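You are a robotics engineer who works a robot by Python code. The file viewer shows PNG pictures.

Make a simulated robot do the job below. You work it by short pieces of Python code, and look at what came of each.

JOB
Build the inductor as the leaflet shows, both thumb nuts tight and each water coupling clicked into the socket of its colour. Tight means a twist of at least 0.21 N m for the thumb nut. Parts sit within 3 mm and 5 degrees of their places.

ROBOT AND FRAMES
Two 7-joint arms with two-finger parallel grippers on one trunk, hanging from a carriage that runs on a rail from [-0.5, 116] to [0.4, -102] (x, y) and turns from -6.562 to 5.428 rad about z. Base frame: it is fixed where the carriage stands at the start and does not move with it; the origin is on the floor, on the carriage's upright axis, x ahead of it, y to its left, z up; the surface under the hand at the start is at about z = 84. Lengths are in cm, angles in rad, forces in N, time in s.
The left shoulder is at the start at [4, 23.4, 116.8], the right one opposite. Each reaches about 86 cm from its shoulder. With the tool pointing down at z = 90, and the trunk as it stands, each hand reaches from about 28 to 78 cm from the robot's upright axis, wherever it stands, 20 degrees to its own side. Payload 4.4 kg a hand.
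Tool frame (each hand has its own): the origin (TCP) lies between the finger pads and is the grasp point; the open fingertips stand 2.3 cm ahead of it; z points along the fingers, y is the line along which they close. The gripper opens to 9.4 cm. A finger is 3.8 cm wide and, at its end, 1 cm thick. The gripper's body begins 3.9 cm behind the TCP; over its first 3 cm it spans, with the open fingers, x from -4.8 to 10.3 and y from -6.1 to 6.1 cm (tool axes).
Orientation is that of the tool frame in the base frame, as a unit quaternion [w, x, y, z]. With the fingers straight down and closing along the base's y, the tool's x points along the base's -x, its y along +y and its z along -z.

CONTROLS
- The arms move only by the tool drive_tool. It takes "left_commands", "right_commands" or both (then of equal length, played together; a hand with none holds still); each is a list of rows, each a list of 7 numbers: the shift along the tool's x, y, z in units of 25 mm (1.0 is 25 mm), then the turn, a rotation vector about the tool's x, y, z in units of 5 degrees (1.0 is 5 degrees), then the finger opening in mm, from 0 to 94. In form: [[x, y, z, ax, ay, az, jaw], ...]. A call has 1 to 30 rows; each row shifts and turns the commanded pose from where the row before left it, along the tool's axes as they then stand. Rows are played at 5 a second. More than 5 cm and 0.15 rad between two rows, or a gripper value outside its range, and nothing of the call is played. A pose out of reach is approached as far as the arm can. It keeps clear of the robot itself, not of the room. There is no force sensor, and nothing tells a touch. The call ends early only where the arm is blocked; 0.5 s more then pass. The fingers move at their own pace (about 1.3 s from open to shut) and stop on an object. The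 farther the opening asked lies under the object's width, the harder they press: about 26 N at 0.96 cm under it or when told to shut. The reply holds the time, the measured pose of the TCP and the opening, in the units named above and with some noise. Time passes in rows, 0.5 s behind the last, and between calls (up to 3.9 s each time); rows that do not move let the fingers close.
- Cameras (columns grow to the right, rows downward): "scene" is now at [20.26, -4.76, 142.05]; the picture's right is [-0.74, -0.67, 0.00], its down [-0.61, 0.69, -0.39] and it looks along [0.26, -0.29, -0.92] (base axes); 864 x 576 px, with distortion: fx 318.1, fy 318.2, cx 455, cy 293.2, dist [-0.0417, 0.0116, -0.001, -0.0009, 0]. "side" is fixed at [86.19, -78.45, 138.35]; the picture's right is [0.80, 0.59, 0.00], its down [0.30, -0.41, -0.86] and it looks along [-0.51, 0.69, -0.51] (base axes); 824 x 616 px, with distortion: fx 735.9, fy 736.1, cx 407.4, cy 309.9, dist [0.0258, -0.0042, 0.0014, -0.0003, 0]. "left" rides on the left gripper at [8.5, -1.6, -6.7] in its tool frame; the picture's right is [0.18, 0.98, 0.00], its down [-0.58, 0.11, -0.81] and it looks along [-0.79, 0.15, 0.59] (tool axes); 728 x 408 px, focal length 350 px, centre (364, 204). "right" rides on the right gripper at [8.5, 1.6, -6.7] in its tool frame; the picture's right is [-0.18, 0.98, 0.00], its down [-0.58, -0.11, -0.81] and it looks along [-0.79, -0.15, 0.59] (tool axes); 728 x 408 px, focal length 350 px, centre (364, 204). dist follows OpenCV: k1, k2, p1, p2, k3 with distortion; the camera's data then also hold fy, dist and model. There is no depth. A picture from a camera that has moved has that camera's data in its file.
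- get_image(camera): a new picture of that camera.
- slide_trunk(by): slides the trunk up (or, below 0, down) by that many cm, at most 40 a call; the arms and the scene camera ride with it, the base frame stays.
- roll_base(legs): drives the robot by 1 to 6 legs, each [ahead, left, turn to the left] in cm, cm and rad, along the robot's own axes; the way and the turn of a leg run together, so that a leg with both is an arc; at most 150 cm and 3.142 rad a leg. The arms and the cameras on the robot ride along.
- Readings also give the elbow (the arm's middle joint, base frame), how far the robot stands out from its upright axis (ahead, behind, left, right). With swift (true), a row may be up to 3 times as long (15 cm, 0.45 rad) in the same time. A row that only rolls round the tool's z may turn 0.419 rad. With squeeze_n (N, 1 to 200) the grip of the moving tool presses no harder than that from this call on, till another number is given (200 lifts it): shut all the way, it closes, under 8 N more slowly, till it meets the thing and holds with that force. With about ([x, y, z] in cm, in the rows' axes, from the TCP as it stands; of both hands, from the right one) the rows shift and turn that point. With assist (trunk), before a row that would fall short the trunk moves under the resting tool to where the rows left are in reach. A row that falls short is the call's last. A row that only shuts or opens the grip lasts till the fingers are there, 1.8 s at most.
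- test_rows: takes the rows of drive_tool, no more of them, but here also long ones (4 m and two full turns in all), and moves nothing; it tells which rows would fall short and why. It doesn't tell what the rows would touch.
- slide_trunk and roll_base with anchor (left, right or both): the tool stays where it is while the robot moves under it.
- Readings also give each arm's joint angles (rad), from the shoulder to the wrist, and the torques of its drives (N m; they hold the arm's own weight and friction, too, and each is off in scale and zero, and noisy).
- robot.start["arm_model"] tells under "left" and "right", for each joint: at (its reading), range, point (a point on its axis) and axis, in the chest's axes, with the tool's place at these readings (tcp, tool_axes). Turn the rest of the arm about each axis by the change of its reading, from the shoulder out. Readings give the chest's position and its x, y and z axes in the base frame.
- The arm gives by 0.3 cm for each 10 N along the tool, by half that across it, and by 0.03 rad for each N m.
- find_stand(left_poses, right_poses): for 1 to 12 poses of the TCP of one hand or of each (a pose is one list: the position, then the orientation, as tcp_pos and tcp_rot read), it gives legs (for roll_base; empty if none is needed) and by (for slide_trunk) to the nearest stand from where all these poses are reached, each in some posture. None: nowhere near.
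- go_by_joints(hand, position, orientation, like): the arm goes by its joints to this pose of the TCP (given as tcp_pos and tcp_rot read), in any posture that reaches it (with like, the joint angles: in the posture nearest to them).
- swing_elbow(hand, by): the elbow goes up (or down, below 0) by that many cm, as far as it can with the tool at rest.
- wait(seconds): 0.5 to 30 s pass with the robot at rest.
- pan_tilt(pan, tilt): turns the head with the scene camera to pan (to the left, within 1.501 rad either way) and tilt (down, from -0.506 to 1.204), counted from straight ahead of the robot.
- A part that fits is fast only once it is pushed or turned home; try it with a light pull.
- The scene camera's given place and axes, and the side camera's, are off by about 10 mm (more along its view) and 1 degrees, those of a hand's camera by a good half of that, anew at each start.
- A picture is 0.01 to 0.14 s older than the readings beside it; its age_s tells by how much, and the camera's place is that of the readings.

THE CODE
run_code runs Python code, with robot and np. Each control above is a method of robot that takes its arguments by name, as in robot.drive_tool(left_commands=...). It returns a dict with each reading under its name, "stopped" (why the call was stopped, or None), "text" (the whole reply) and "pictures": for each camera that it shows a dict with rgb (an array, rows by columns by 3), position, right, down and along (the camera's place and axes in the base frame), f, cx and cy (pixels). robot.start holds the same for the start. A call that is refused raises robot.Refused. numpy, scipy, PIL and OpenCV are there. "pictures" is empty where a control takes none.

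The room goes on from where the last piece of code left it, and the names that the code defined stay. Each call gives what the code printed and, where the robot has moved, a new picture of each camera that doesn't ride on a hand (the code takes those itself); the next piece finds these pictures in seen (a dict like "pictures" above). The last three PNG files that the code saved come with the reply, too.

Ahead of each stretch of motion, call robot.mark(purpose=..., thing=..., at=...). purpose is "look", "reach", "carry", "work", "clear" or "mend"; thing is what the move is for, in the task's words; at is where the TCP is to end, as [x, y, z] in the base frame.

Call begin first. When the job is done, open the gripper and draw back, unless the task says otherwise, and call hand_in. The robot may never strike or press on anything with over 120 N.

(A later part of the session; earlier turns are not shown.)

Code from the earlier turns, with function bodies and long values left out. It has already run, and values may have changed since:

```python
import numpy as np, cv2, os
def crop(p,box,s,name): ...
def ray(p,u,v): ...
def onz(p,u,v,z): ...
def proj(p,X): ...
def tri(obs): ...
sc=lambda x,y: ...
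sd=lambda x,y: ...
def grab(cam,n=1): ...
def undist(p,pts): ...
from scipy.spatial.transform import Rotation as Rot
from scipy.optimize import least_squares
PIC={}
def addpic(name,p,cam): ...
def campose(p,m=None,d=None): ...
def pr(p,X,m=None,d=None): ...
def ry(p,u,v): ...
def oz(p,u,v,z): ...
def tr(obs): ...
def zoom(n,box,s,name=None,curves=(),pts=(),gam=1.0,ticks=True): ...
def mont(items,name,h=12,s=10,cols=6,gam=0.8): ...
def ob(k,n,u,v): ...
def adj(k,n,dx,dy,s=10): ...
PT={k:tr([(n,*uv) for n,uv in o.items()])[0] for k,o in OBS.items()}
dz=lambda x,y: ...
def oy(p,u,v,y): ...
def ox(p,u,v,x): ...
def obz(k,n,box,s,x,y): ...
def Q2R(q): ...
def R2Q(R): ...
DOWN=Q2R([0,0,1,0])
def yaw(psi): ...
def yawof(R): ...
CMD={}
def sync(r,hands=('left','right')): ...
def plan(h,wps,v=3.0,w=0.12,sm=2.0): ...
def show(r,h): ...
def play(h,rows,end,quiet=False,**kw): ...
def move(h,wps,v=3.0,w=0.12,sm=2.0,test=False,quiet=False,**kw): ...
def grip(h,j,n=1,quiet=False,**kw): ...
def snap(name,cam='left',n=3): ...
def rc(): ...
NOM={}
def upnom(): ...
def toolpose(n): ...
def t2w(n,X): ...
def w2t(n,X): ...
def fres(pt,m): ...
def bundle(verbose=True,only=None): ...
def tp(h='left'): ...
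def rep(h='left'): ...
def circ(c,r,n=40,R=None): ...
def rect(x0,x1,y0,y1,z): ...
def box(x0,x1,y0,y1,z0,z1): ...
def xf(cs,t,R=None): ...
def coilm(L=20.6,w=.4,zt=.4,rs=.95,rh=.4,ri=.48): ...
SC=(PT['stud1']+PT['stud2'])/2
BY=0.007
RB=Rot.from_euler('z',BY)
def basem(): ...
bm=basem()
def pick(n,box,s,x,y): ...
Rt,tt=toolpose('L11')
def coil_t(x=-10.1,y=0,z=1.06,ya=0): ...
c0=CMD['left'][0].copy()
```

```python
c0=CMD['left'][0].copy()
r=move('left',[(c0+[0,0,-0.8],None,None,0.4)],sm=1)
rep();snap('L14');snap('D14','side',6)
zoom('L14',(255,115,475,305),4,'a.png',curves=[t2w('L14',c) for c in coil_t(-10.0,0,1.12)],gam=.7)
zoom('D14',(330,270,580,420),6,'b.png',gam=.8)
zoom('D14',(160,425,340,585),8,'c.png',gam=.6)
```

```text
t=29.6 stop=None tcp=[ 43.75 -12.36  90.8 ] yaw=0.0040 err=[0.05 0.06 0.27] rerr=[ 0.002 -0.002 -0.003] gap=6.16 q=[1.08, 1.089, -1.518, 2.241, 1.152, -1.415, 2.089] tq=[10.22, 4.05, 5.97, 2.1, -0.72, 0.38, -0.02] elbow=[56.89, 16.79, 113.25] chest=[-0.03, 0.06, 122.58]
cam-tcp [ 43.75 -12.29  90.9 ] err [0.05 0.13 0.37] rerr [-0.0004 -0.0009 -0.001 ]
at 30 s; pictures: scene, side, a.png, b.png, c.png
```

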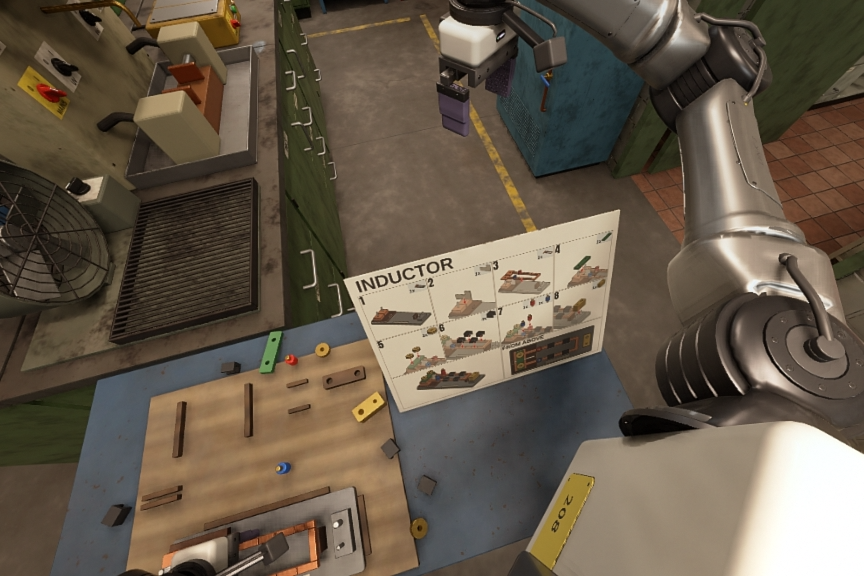

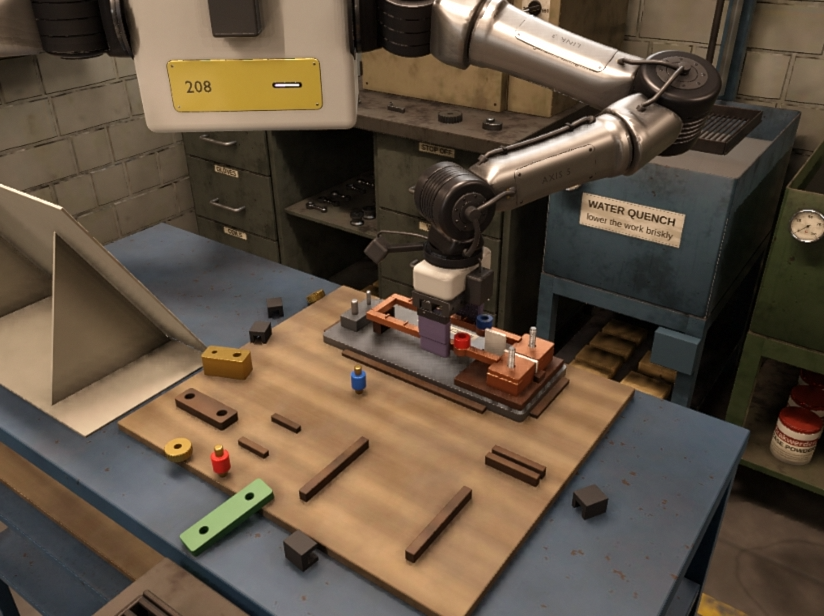

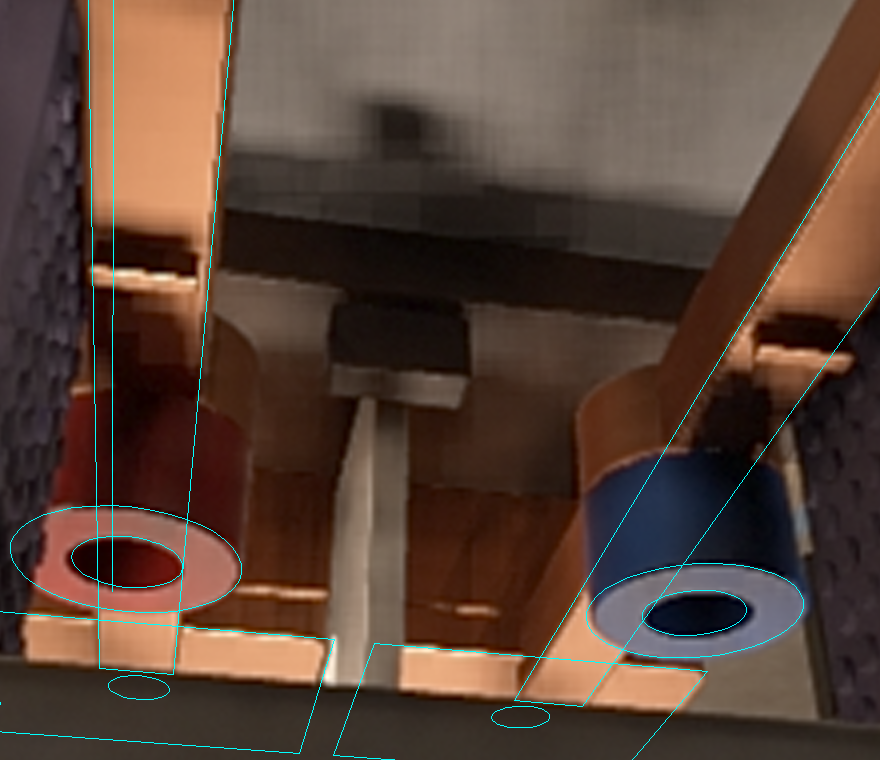

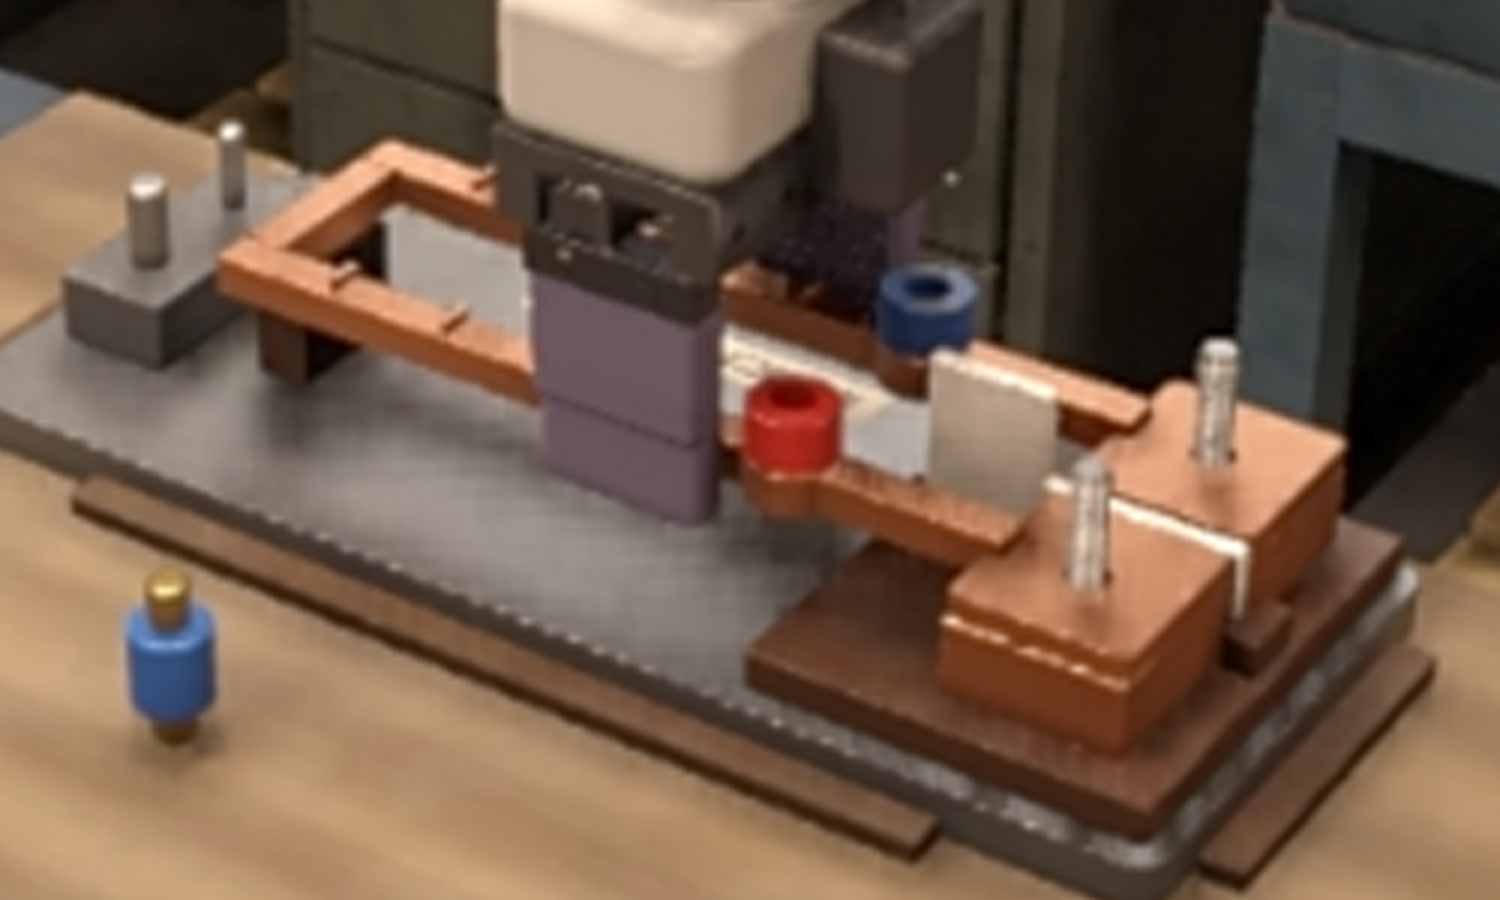

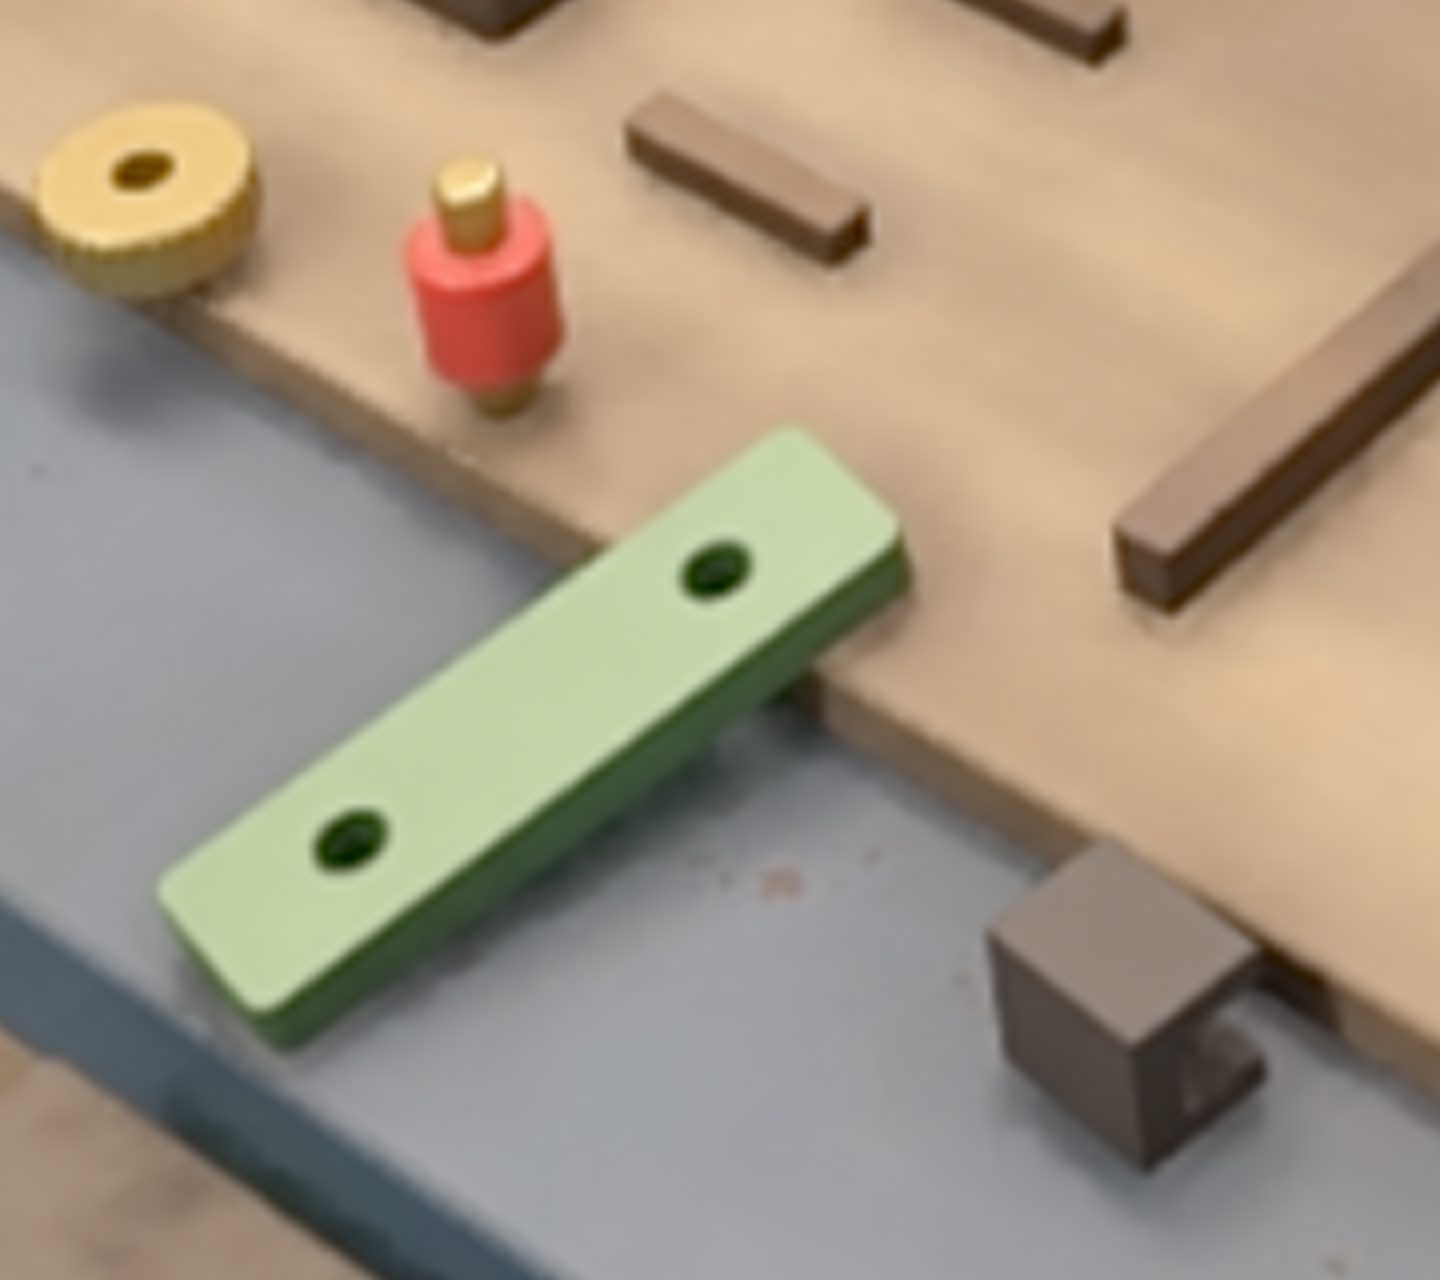

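```python
from scipy.ndimage import map_coordinates,gaussian_filter
def samp(c,n):
    c=np.asarray(c,float);s=np.r_[0,np.cumsum(np.linalg.norm(np.diff(c,axis=0),axis=1))];t=(np.arange(n)+.5)/n*s[-1]
    f=lambda t:np.stack([np.interp(t,s,c[:,k]) for k in range(3)],1)
    return f(t),f(np.minimum(t+1e-3,s[-1]))
def efit(model,p0,sig,pics,searches=(3,2,1.2,1.2),verbose=True,thr=4):
    """model(p,name)->list of polylines; sig: prior sigmas (0 = fixed)"""
    p0=np.array(p0,float);sig=np.array(sig,float);fr=sig>0;p=p0.copy()
    for se in searches:
        data=[]
        for n in pics:
            P_=PIC[n]
            if 'sq' not in P_:P_['sq']=gaussian_filter(P_['rgbf'],(0.5,0.5,0))
            for i,c in enumerate(model(p,n)):
                uv=pr(n,c);L=np.linalg.norm(np.diff(uv,axis=0),axis=1).sum();m=int(np.clip(L/1.5,4,60))
                a,b=samp(c,m);ua,ub=pr(n,a),pr(n,b);t=ub-ua;t/=np.linalg.norm(t,axis=1)[:,None]+1e-12;nr=np.stack([-t[:,1],t[:,0]],1)
                ss=np.arange(-se-.5,se+.51,.25);g=ua[:,None]+nr[:,None]*ss[None,:,None]-0.5
                v=np.stack([map_coordinates(P_['sq'][...,k],[g[...,1],g[...,0]],order=1,mode='nearest') for k in range(3)],-1)
                G=np.linalg.norm(v[:,4:]-v[:,:-4],axis=-1);sc_=ss[2:-2];j=G.argmax(1);ok=(j>0)&(j<G.shape[1]-1)&(G.max(1)>thr)&(ua[:,0]>2)&(ua[:,1]>2)&(ua[:,0]<P_['rgb'].shape[1]-2)&(ua[:,1]<P_['rgb'].shape[0]-2)
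                Wt=np.clip(G-0.7*G.max(1)[:,None],0,None)*(np.abs(sc_[None]-sc_[j][:,None])<1.1);off=(Wt*sc_).sum(1)/(Wt.sum(1)+1e-9)
                data.append((n,i,m,ok,ua+nr*off[:,None],nr))
        def f(x):
            q=p.copy();q[fr]=x;ms={n:model(q,n) for n in pics};r=[(x-p0[fr])/sig[fr]]
            for n,i,m,ok,tg,nr in data:r.append((((pr(n,samp(ms[n][i],m)[0])-tg)*nr).sum(1))[ok]/0.5)
            return np.concatenate(r)
        s=least_squares(f,p[fr],loss='cauchy',f_scale=1.0,x_scale='jac',max_nfev=20);p[fr]=s.x
    if verbose:print('fit',p.round(3),'n',len(s.fun),'med px',round(float(np.median(np.abs(s.fun))*.5),2))
    return p
def seg(a,b):return np.array([a,b],float)
def RPY(y,p,r):return Rot.from_euler('ZYX',[y,p,r])
def barm(p,n=None):
    x,y,z,ya,pi,ro,L,Wd,T,rh=p;R=RPY(ya,pi,ro);l,w=L/2,Wd/2;e=.3
    cs=[circ((2.6,0,0),rh),circ((-2.6,0,0),rh),seg((-l+e,w,0),(l-e,w,0)),seg((-l+e,-w,0),(l-e,-w,0)),seg((l,-w+e,0),(l,w-e,0)),seg((-l,-w+e,0),(-l,w-e,0))]
    if n is not None:
        cam=R.inv().apply(campose(PIC[n])[1]-[x,y,z])
        if abs(cam[1])>0.15*cam[2]:s=np.sign(cam[1]);cs.append(seg((-l+e,s*w,-T),(l-e,s*w,-T)))
        if abs(cam[0])>0.2*cam[2]:s=np.sign(cam[0]);cs.append(seg((s*l,-w+e,-T),(s*l,w-e,-T)))
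    return xf(cs,(x,y,z),R)
g=(PT['g1']+PT['g2'])/2;dg=PT['g2']-PT['g1']
pb=efit(barm,[*g,np.arctan2(dg[1],dg[0]),-np.arcsin(dg[2]/np.linalg.norm(dg)),0,9,2.1,.6,.38],[.2,.2,.2,.05,.05,.1,.5,.3,.2,.1],['D','L2','S1'])
zoom('D',(170,470,285,565),10,'a.png',curves=barm(pb,'D'));zoom('L2',(320,50,420,115),10,'b.png',curves=barm(pb,'L2'))
zoom('D14',(480,330,560,400),14,'c.png',gam=.8)
# finger profile
Rn,tn=NOM['left']
def ray_t(n,u,v):
    o,r=ry(n,u,v);R,t=toolpose(n);return (o-t)@R,r@R
def tplane(n,u,v,ax,val):
    o,r=ray_t(n,u,v);return o+r*(val-o[ax])/r[ax]
for q in((1160,270),(1225,500),(1310,582),(1055,228)):print(tplane('L3',280+q[0]/6,70+q[1]/6,0,1.7).round(2))
```

```text
Traceback (most recent call last):
  File "code31", line 40, in <module>
    pb=efit(barm,[*g,np.arctan2(dg[1],dg[0]),-np.arcsin(dg[2]/np.linalg.norm(dg)),0,9,2.1,.6,.38],[.2,.2,.2,.05,.05,.1,.5,.3,.2,.1],['D','L2','S1'])
  File "code31", line 26, in efit
    s=least_squares(f,p[fr],loss='cauchy',f_scale=1.0,x_scale='jac',max_nfev=20);p[fr]=s.x
  File "code31", line 24, in f
    for n,i,m,ok,tg,nr in data:r.append((((pr(n,samp(ms[n][i],m)[0])-tg)*nr).sum(1))[ok]/0.5)
                                                     ~~~~~^^^
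IndexError: list index out of range
at 30 s; pictures: none, as the robot has not moved
```

```python
VIS={}
def camloc(n,t,R):
    key=n
    if VIS.get('frozen') and key in VIS:return VIS[key]
    VIS[key]=R.inv().apply(campose(PIC[n])[1]-np.array(t));return VIS[key]
_ls=least_squares
def efit(model,p0,sig,pics,searches=(3,2,1.2,1.2),verbose=True,thr=4,prior=None):
    p0=np.array(p0,float);sig=np.array(sig,float);fr=sig>0;p=p0.copy()
    for se in searches:
        data=[];VIS.clear()
        for n in pics:
            P_=PIC[n]
            if 'sq' not in P_:P_['sq']=gaussian_filter(P_['rgbf'],(0.5,0.5,0))
            for i,c in enumerate(model(p,n)):
                uv=pr(n,c);L=np.linalg.norm(np.diff(uv,axis=0),axis=1).sum();m=int(np.clip(L/1.5,4,60))
                a,b=samp(c,m);ua,ub=pr(n,a),pr(n,b);t=ub-ua;t/=np.linalg.norm(t,axis=1)[:,None]+1e-12;nr=np.stack([-t[:,1],t[:,0]],1)
                ss=np.arange(-se-.5,se+.51,.25);g=ua[:,None]+nr[:,None]*ss[None,:,None]-0.5
                v=np.stack([map_coordinates(P_['sq'][...,k],[g[...,1],g[...,0]],order=1,mode='nearest') for k in range(3)],-1)
                G=np.linalg.norm(v[:,4:]-v[:,:-4],axis=-1);sc_=ss[2:-2];j=G.argmax(1);ok=(j>0)&(j<G.shape[1]-1)&(G.max(1)>thr)&(ua[:,0]>2)&(ua[:,1]>2)&(ua[:,0]<P_['rgb'].shape[1]-2)&(ua[:,1]<P_['rgb'].shape[0]-2)
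                if 'mask' in P_:ok&=map_coordinates(P_['mask'].astype(float),[ua[:,1],ua[:,0]],order=0,mode='nearest')>0.5
                Wt=np.clip(G-0.7*G.max(1)[:,None],0,None)*(np.abs(sc_[None]-sc_[j][:,None])<1.1);off=(Wt*sc_).sum(1)/(Wt.sum(1)+1e-9)
                data.append((n,i,m,ok,ua+nr*off[:,None],nr))
        VIS['frozen']=True
        def f(x):
            q=p.copy();q[fr]=x;ms={n:model(q,n) for n in pics};r=[(x-p0[fr])/sig[fr]]
            for n,i,m,ok,tg,nr in data:r.append((((pr(n,samp(ms[n][i],m)[0])-tg)*nr).sum(1))[ok]/0.5)
            return np.concatenate(r)
        s=least_squares(f,p[fr],loss='cauchy',f_scale=1.0,x_scale='jac',max_nfev=20);p[fr]=s.x
    VIS.clear()
    if verbose:print('fit',p.round(3).tolist(),'n',len(s.fun),'med px',round(float(np.median(np.abs(s.fun))*.5),2))
    return p
def barm(p,n=None):
    x,y,z,ya,pi,ro,L,Wd,T,rh=p;R=RPY(ya,pi,ro);l,w=L/2,Wd/2;e=.3
    cs=[circ((2.6,0,0),rh),circ((-2.6,0,0),rh),seg((-l+e,w,0),(l-e,w,0)),seg((-l+e,-w,0),(l-e,-w,0)),seg((l,-w+e,0),(l,w-e,0)),seg((-l,-w+e,0),(-l,w-e,0))]
    if n is not None:
        cam=camloc(n,(x,y,z),R)
        if abs(cam[1])>0.15*cam[2]:s=np.sign(cam[1]);cs.append(seg((-l+e,s*w,-T),(l-e,s*w,-T)))
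        if abs(cam[0])>0.2*cam[2]:s=np.sign(cam[0]);cs.append(seg((s*l,-w+e,-T),(s*l,w-e,-T)))
    return xf(cs,(x,y,z),R)
pb=efit(barm,[*g,np.arctan2(dg[1],dg[0]),-np.arcsin(dg[2]/np.linalg.norm(dg)),0,9,2.1,.6,.38],[.2,.2,.2,.05,.05,.1,.5,.3,.2,.1],['D','L2','S1'])
zoom('D',(170,470,285,565),10,'a.png',curves=barm(pb,'D'));zoom('L2',(320,50,420,115),10,'b.png',curves=barm(pb,'L2'))
zoom('D14',(480,330,560,400),14,'c.png',gam=.8)
def ray_t(n,u,v):
    o,r=ry(n,u,v);R,t=toolpose(n);return (o-t)@R,r@R
def tplane(n,u,v,ax,val):
    o,r=ray_t(n,u,v);return o+r*(val-o[ax])/r[ax]
for q in((1160,270),(1225,500),(1310,582),(1055,228)):print(tplane('L3',280+q[0]/6,70+q[1]/6,0,1.7).round(2))
```

```text
fit [40.84, -47.134, 85.578, 1.378, -0.161, 0.023, 9.217, 2.62, 0.004, 0.436] n 532 med px 0.07
[1.7  2.62 2.32]
[1.7  2.63 0.69]
[1.7  2.95 0.24]
[1.7  2.08 2.52]
at 30 s; pictures: a.png, b.png, c.png
```

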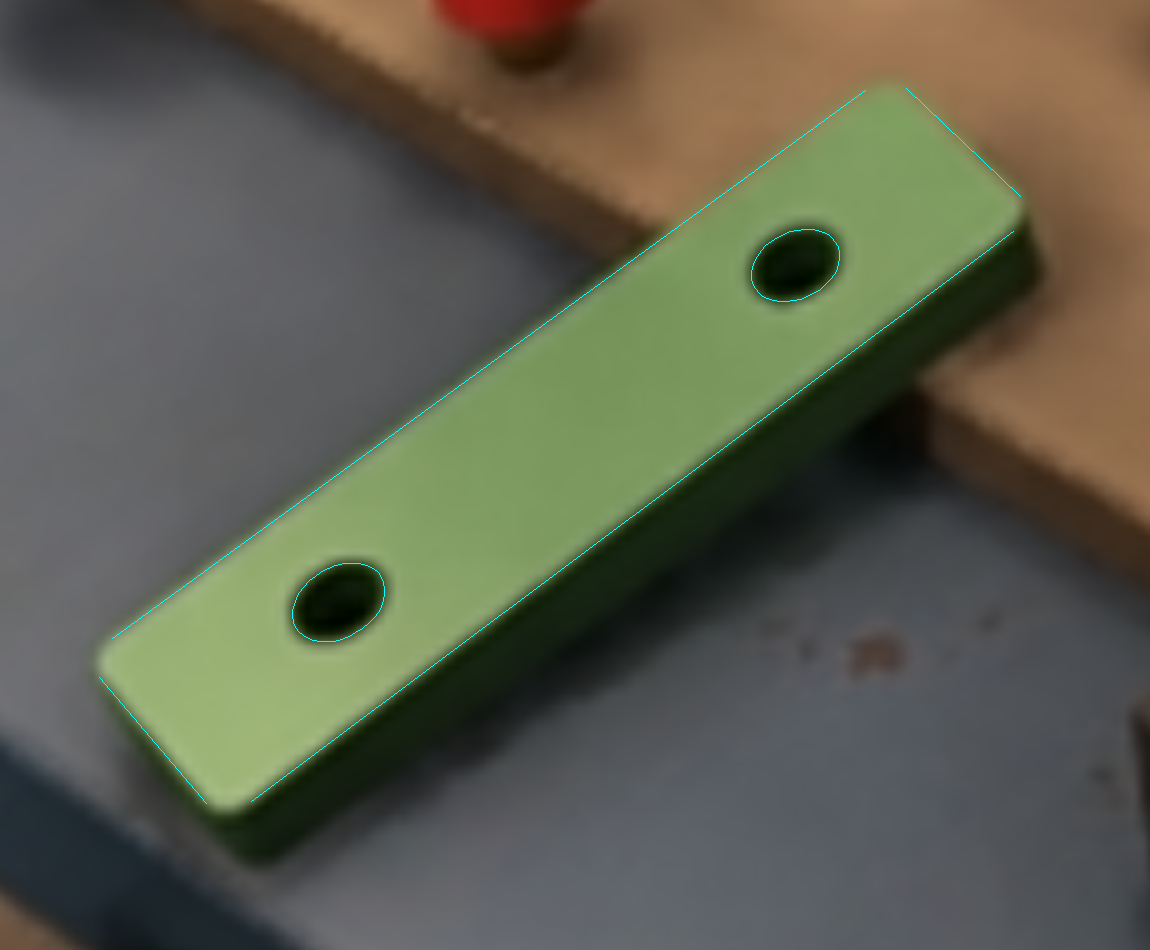

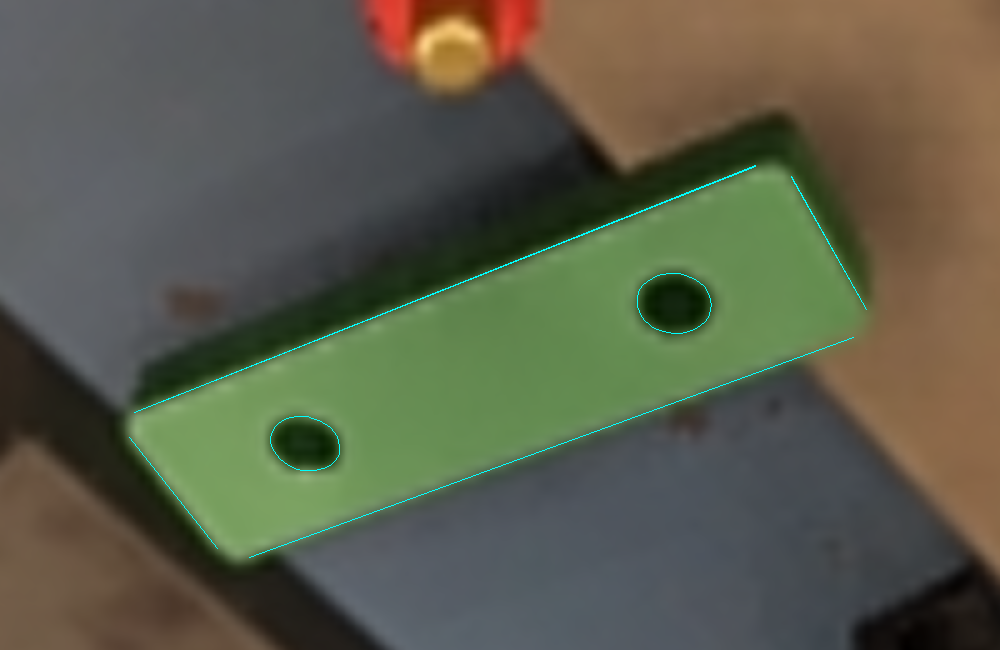

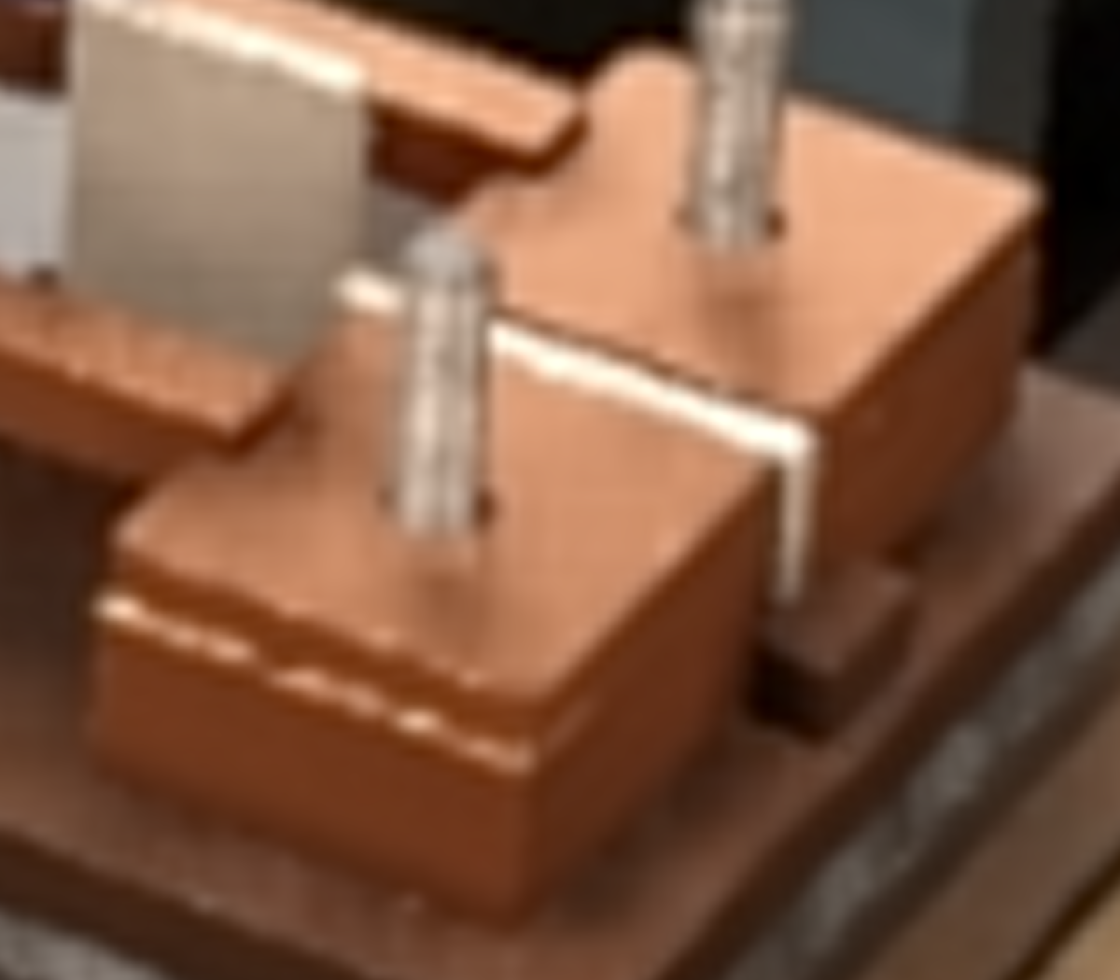

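```python
pb[8]=0.8
Rb=RPY(*pb[3:6]);Rg=Rb*Rot.from_euler('x',np.pi)
pg=pb[:3]+Rb.apply([2.5,0,2.3-0.6]);print(pg,yawof(Rg))
OFF=np.array([0.02,0.10,0.0])   # true pose minus my commanded pose
up=Rb.apply([0,0,1])
c0=CMD['left'][0].copy()
wps=[(c0+[0,0,5.2],None,None,1.8),((43,-18,97),yaw(-0.3),42),(pg-OFF+up*7,Rg,None),(pg-OFF+up*2,None,None,2.2),(pg-OFF,None,None,1.0)]
move('left',wps,w=0.14,test=True)
robot.mark(purpose="clear",thing="coil",at=[43.7,-12.3,95.7])
r=move('left',[(c0+[0,0,0.25],None,78,0.1)],sm=1)
robot.mark(purpose="reach",thing="green clamp bar",at=pg.round(1).tolist())
r=move('left',wps,w=0.14)
rep();snap('L15');snap('D15','side',6)
zoom('L15',(200,0,560,300),4,'a.png',curves=barm(pb),gam=.7);zoom('D15',(170,420,340,565),7,'b.png',gam=.7);zoom('D15',(330,270,580,420),6,'c.png',gam=.8)
```

```text
[ 41.29863512 -44.9865768   87.65637939] -1.7635679778897542
22 every row is in reach
t=31.0 stop=None tcp=[ 43.73 -12.39  90.78] yaw=0.0040 err=[0.03 0.03 0.  ] rerr=[ 0.    -0.002 -0.003] gap=7.77 q=[1.08, 1.089, -1.518, 2.241, 1.152, -1.415, 2.089] tq=[13.89, 5.46, 6.7, 2.62, 0.15, -0.11, 0.03] elbow=[56.89, 16.79, 113.25] chest=[-0.05, 0.05, 122.56]
t=35.7 stop=None tcp=[ 41.3  -44.92  87.57] yaw=-1.7619 err=[ 0.02  0.17 -0.09] rerr=[0.0007 0.0025 0.0021] gap=4.18 q=[1.279, 0.12, -1.613, 0.948, 1.401, -1.504, -0.003] tq=[24.07, -2.17, 5.77, 1.11, 0.02, -0.24, 0.01] elbow=[44.6, -16.06, 111.67] chest=[0.02, 0.05, 122.46]
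cam-tcp [ 41.32 -45.1   87.67] err [ 0.05 -0.01  0.02] rerr [ 0.0003  0.0034 -0.0003]
at 36 s; pictures: scene, side, a.png, b.png, c.png
```

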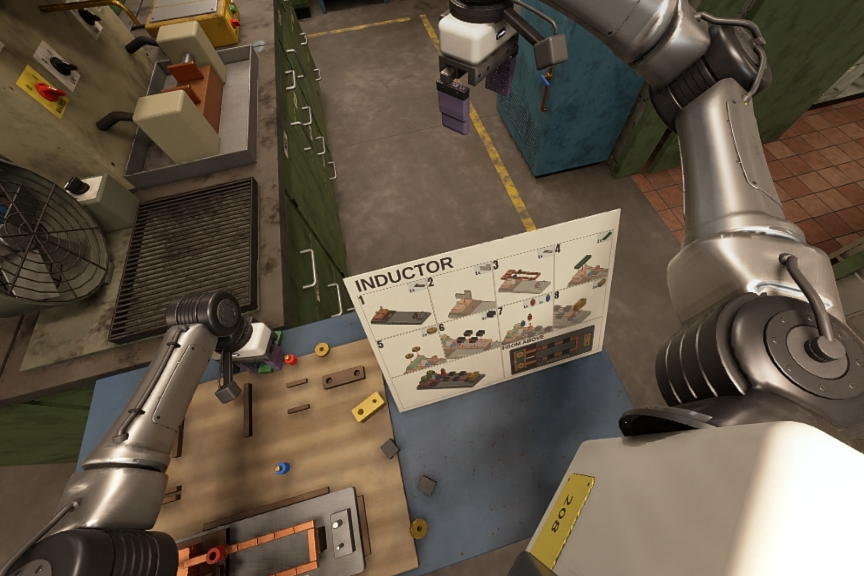

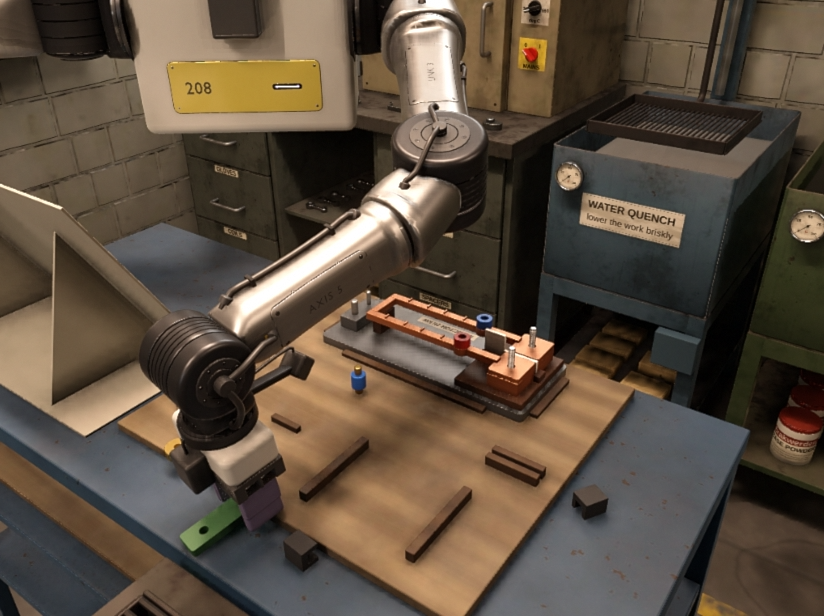

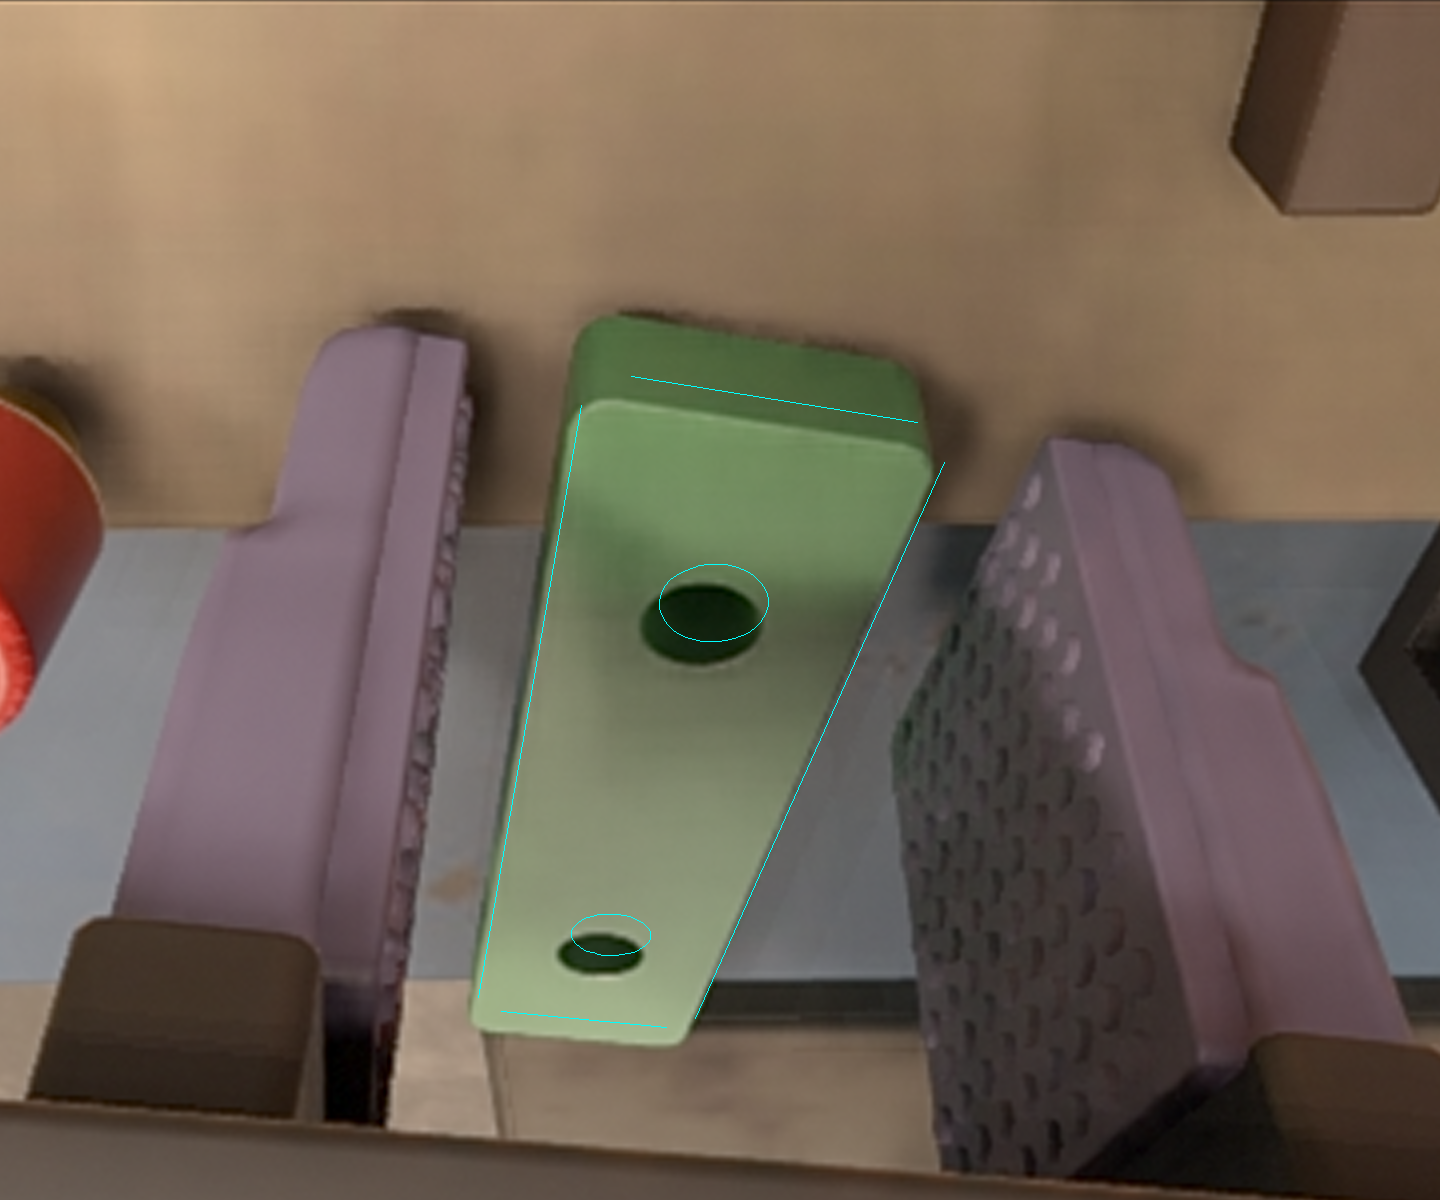

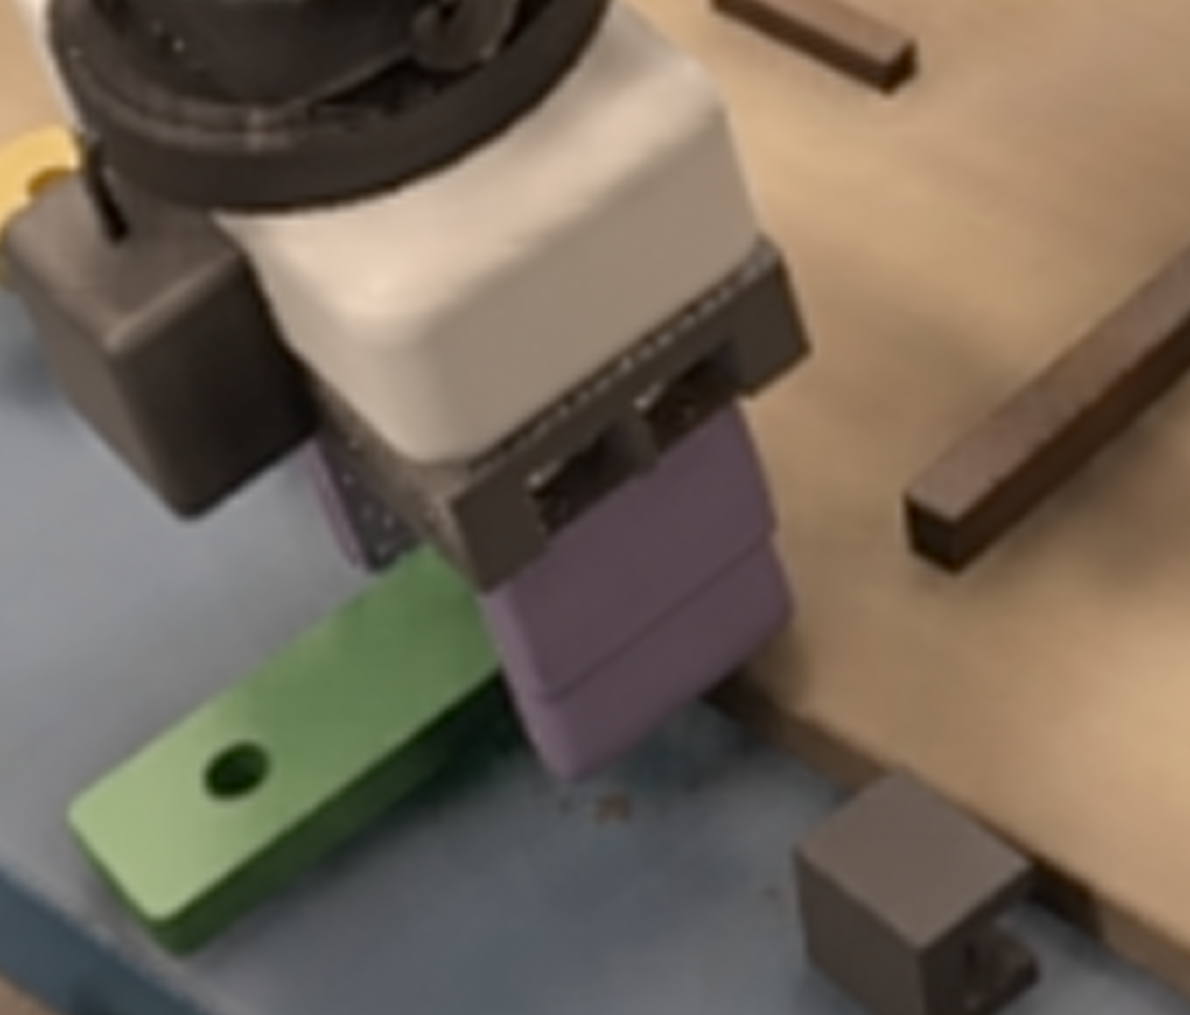

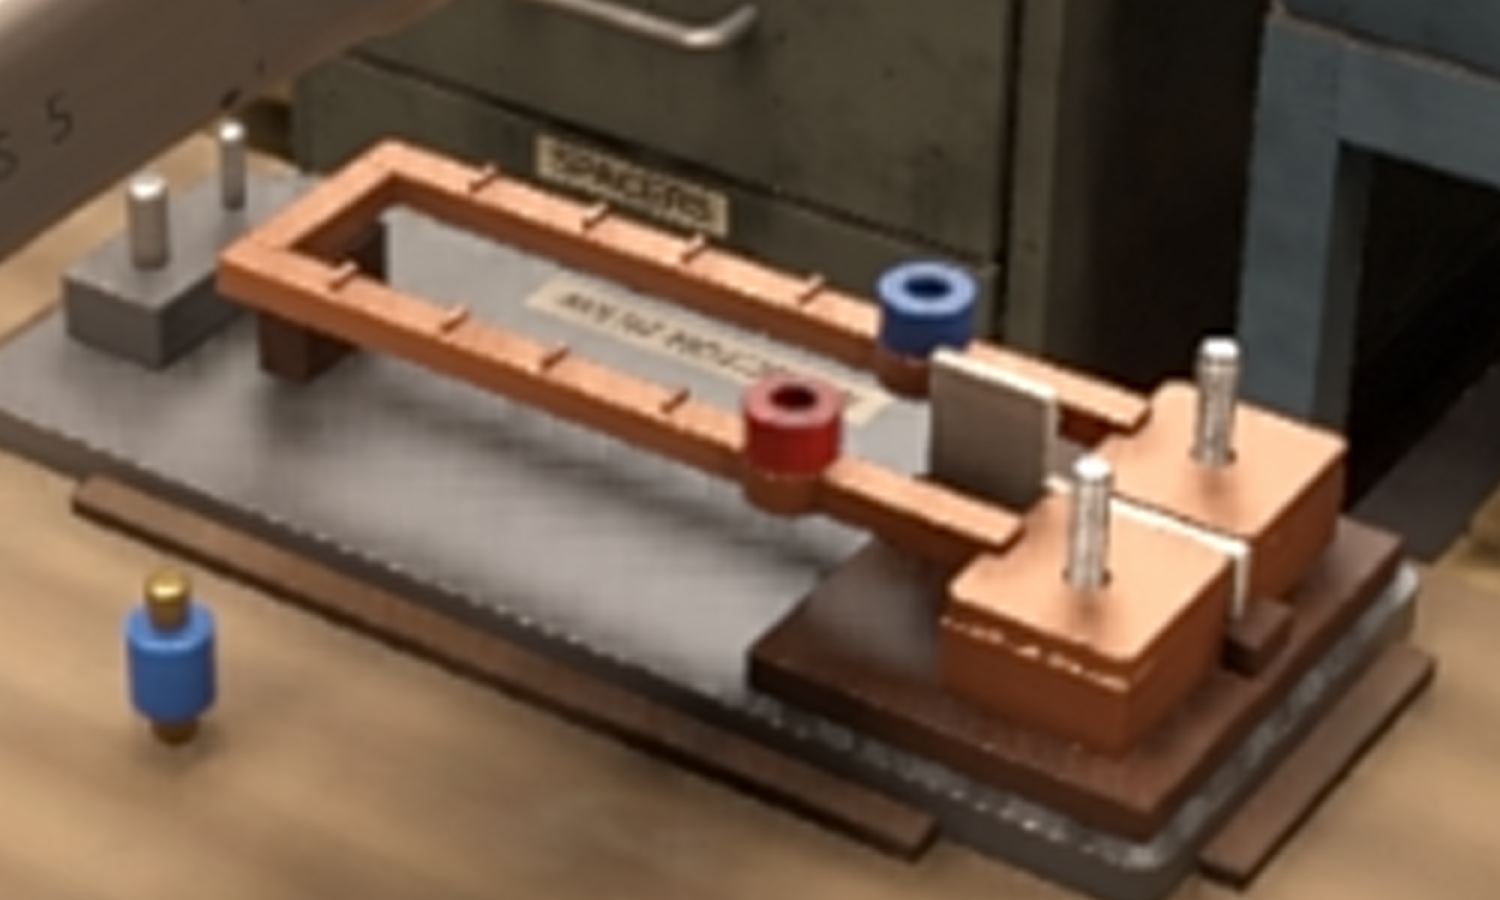

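```python
def tpic(n):
    p=dict(PIC[n]);p['R0'],p['t0']=NOM[p['cam']];p['d']=np.zeros(6);PIC[n+'t']=p;return n+'t'
pbt=efit(barm,[-2.6,-0.08,1.6,0,0,np.pi,9.2,2.6,.8,.43],[.3,.3,.3,.05,.05,.05,.01,.01,.05,.03],[tpic('L15')],searches=(5,3,2,1.2))
zoom('L15t',(280,50,480,280),5,'a.png',curves=barm(pbt,'L15t'),gam=.7)
```

```text
fit [-2.37, -0.15, 1.452, -0.001, 0.001, 3.145, 9.199, 2.53, -0.0, 0.467] n 396 med px 0.12
at 36 s; pictures: a.png
```

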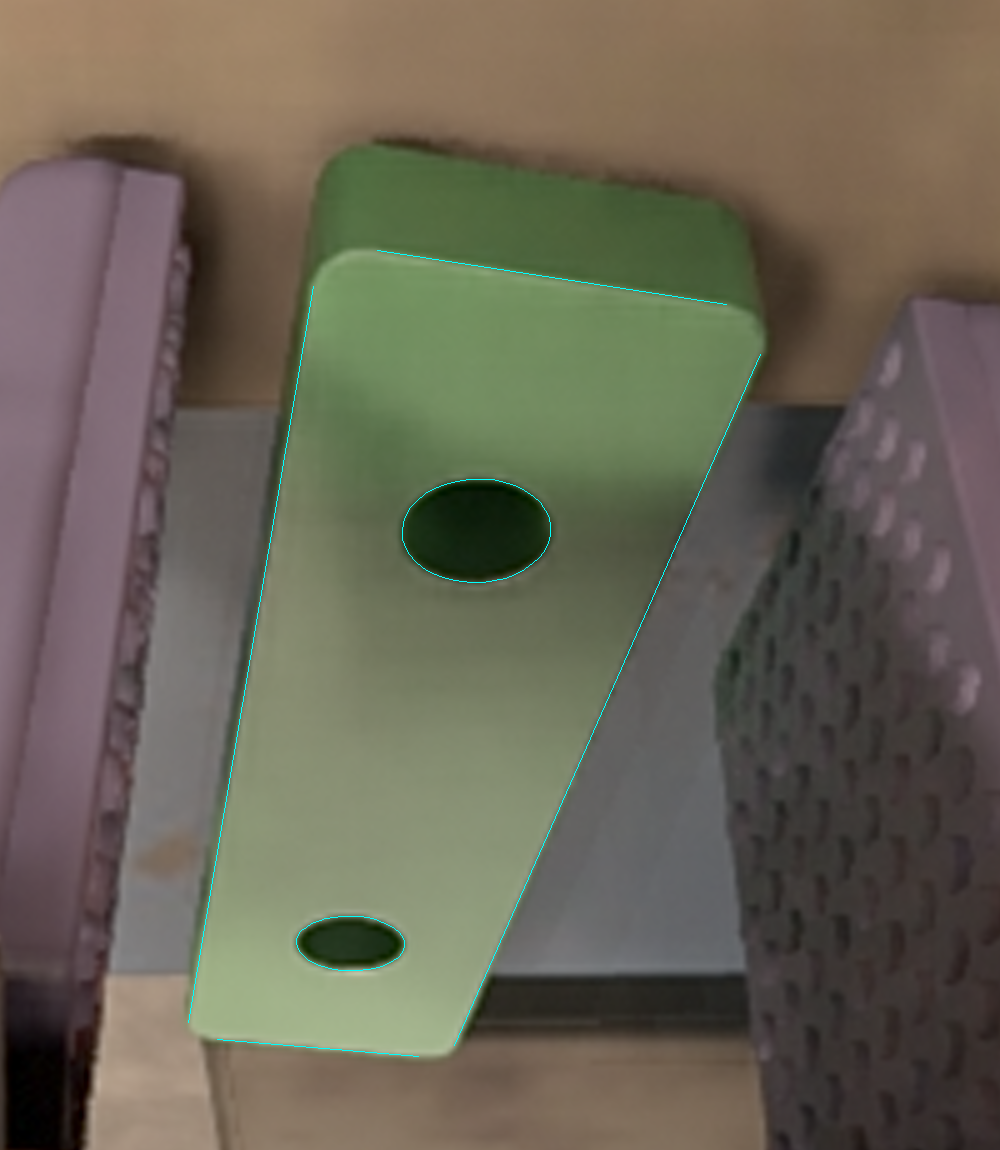

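```python
def barm(p,n=None):
    x,y,z,ya,pi,ro,L,Wd,T,rh=p;R=RPY(ya,pi,ro);l,w=L/2,Wd/2;e=.35
    cs=[circ((2.6,0,0),rh),circ((-2.6,0,0),rh),seg((-l+e,w,0),(l-e,w,0)),seg((-l+e,-w,0),(l-e,-w,0)),seg((l,-w+e,0),(l,w-e,0)),seg((-l,-w+e,0),(-l,w-e,0))]
    if n is not None and T>0:
        cam=camloc(n,(x,y,z),R)
        if abs(cam[1])>0.4*cam[2]:s=np.sign(cam[1]);cs.append(seg((-l+e,s*w,-T),(l-e,s*w,-T)))
        if abs(cam[0])>0.4*cam[2]:s=np.sign(cam[0]);cs.append(seg((s*l,-w+e,-T),(s*l,w-e,-T)))
    return xf(cs,(x,y,z),R)
pbt=efit(barm,[-2.37,-0.15,1.45,0,0,np.pi,9.2,2.53,.8,.465],[.3,.3,.3,.05,.05,.05,.3,.2,.1,.03],['L15t'],searches=(2,1.5,1.2))
pbt2=efit(barm,pbt,[.3,.3,.3,.05,1e-4,.05,.3,.2,.1,.03],['L15t'],searches=(2,1.5,1.2))
zoom('L15t',(280,50,480,280),4,'a.png',curves=barm(pbt,'L15t'),gam=.7)
print([oz('D15',170+x/7,420+y/7,z).round(2) for x,y,z in [(570,778,85.2)]], pr('D15',t2w('L15',[[-1.87,2.2,2.3],[-1.87,3.1,2.3],[1.87,3.1,2.3],[-1.87,-2.2,2.3]])))
zoom('D15',(205,480,300,545),12,'b.png',gam=.6,curves=[t2w('L15',c) for c in box(-1.87,1.87,2.15,3.1,0.5,2.3)+box(-1.87,1.87,-3.1,-2.15,0.5,2.3)])
```

```text
fit [-2.346, -0.154, 1.432, -0.001, 0.003, 3.145, 9.191, 2.524, 0.8, 0.466] n 286 med px 0.12
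fit [-2.346, -0.155, 1.432, -0.001, 0.003, 3.144, 9.191, 2.523, 0.911, 0.466] n 327 med px 0.12
[array([ 44.14, -47.14,  85.2 ])] [[245.77008559 526.38566576]
 [250.95830431 531.81066318]
 [282.89783747 507.33115303]
 [221.53272174 501.07139038]]
at 36 s; pictures: a.png, b.png
```

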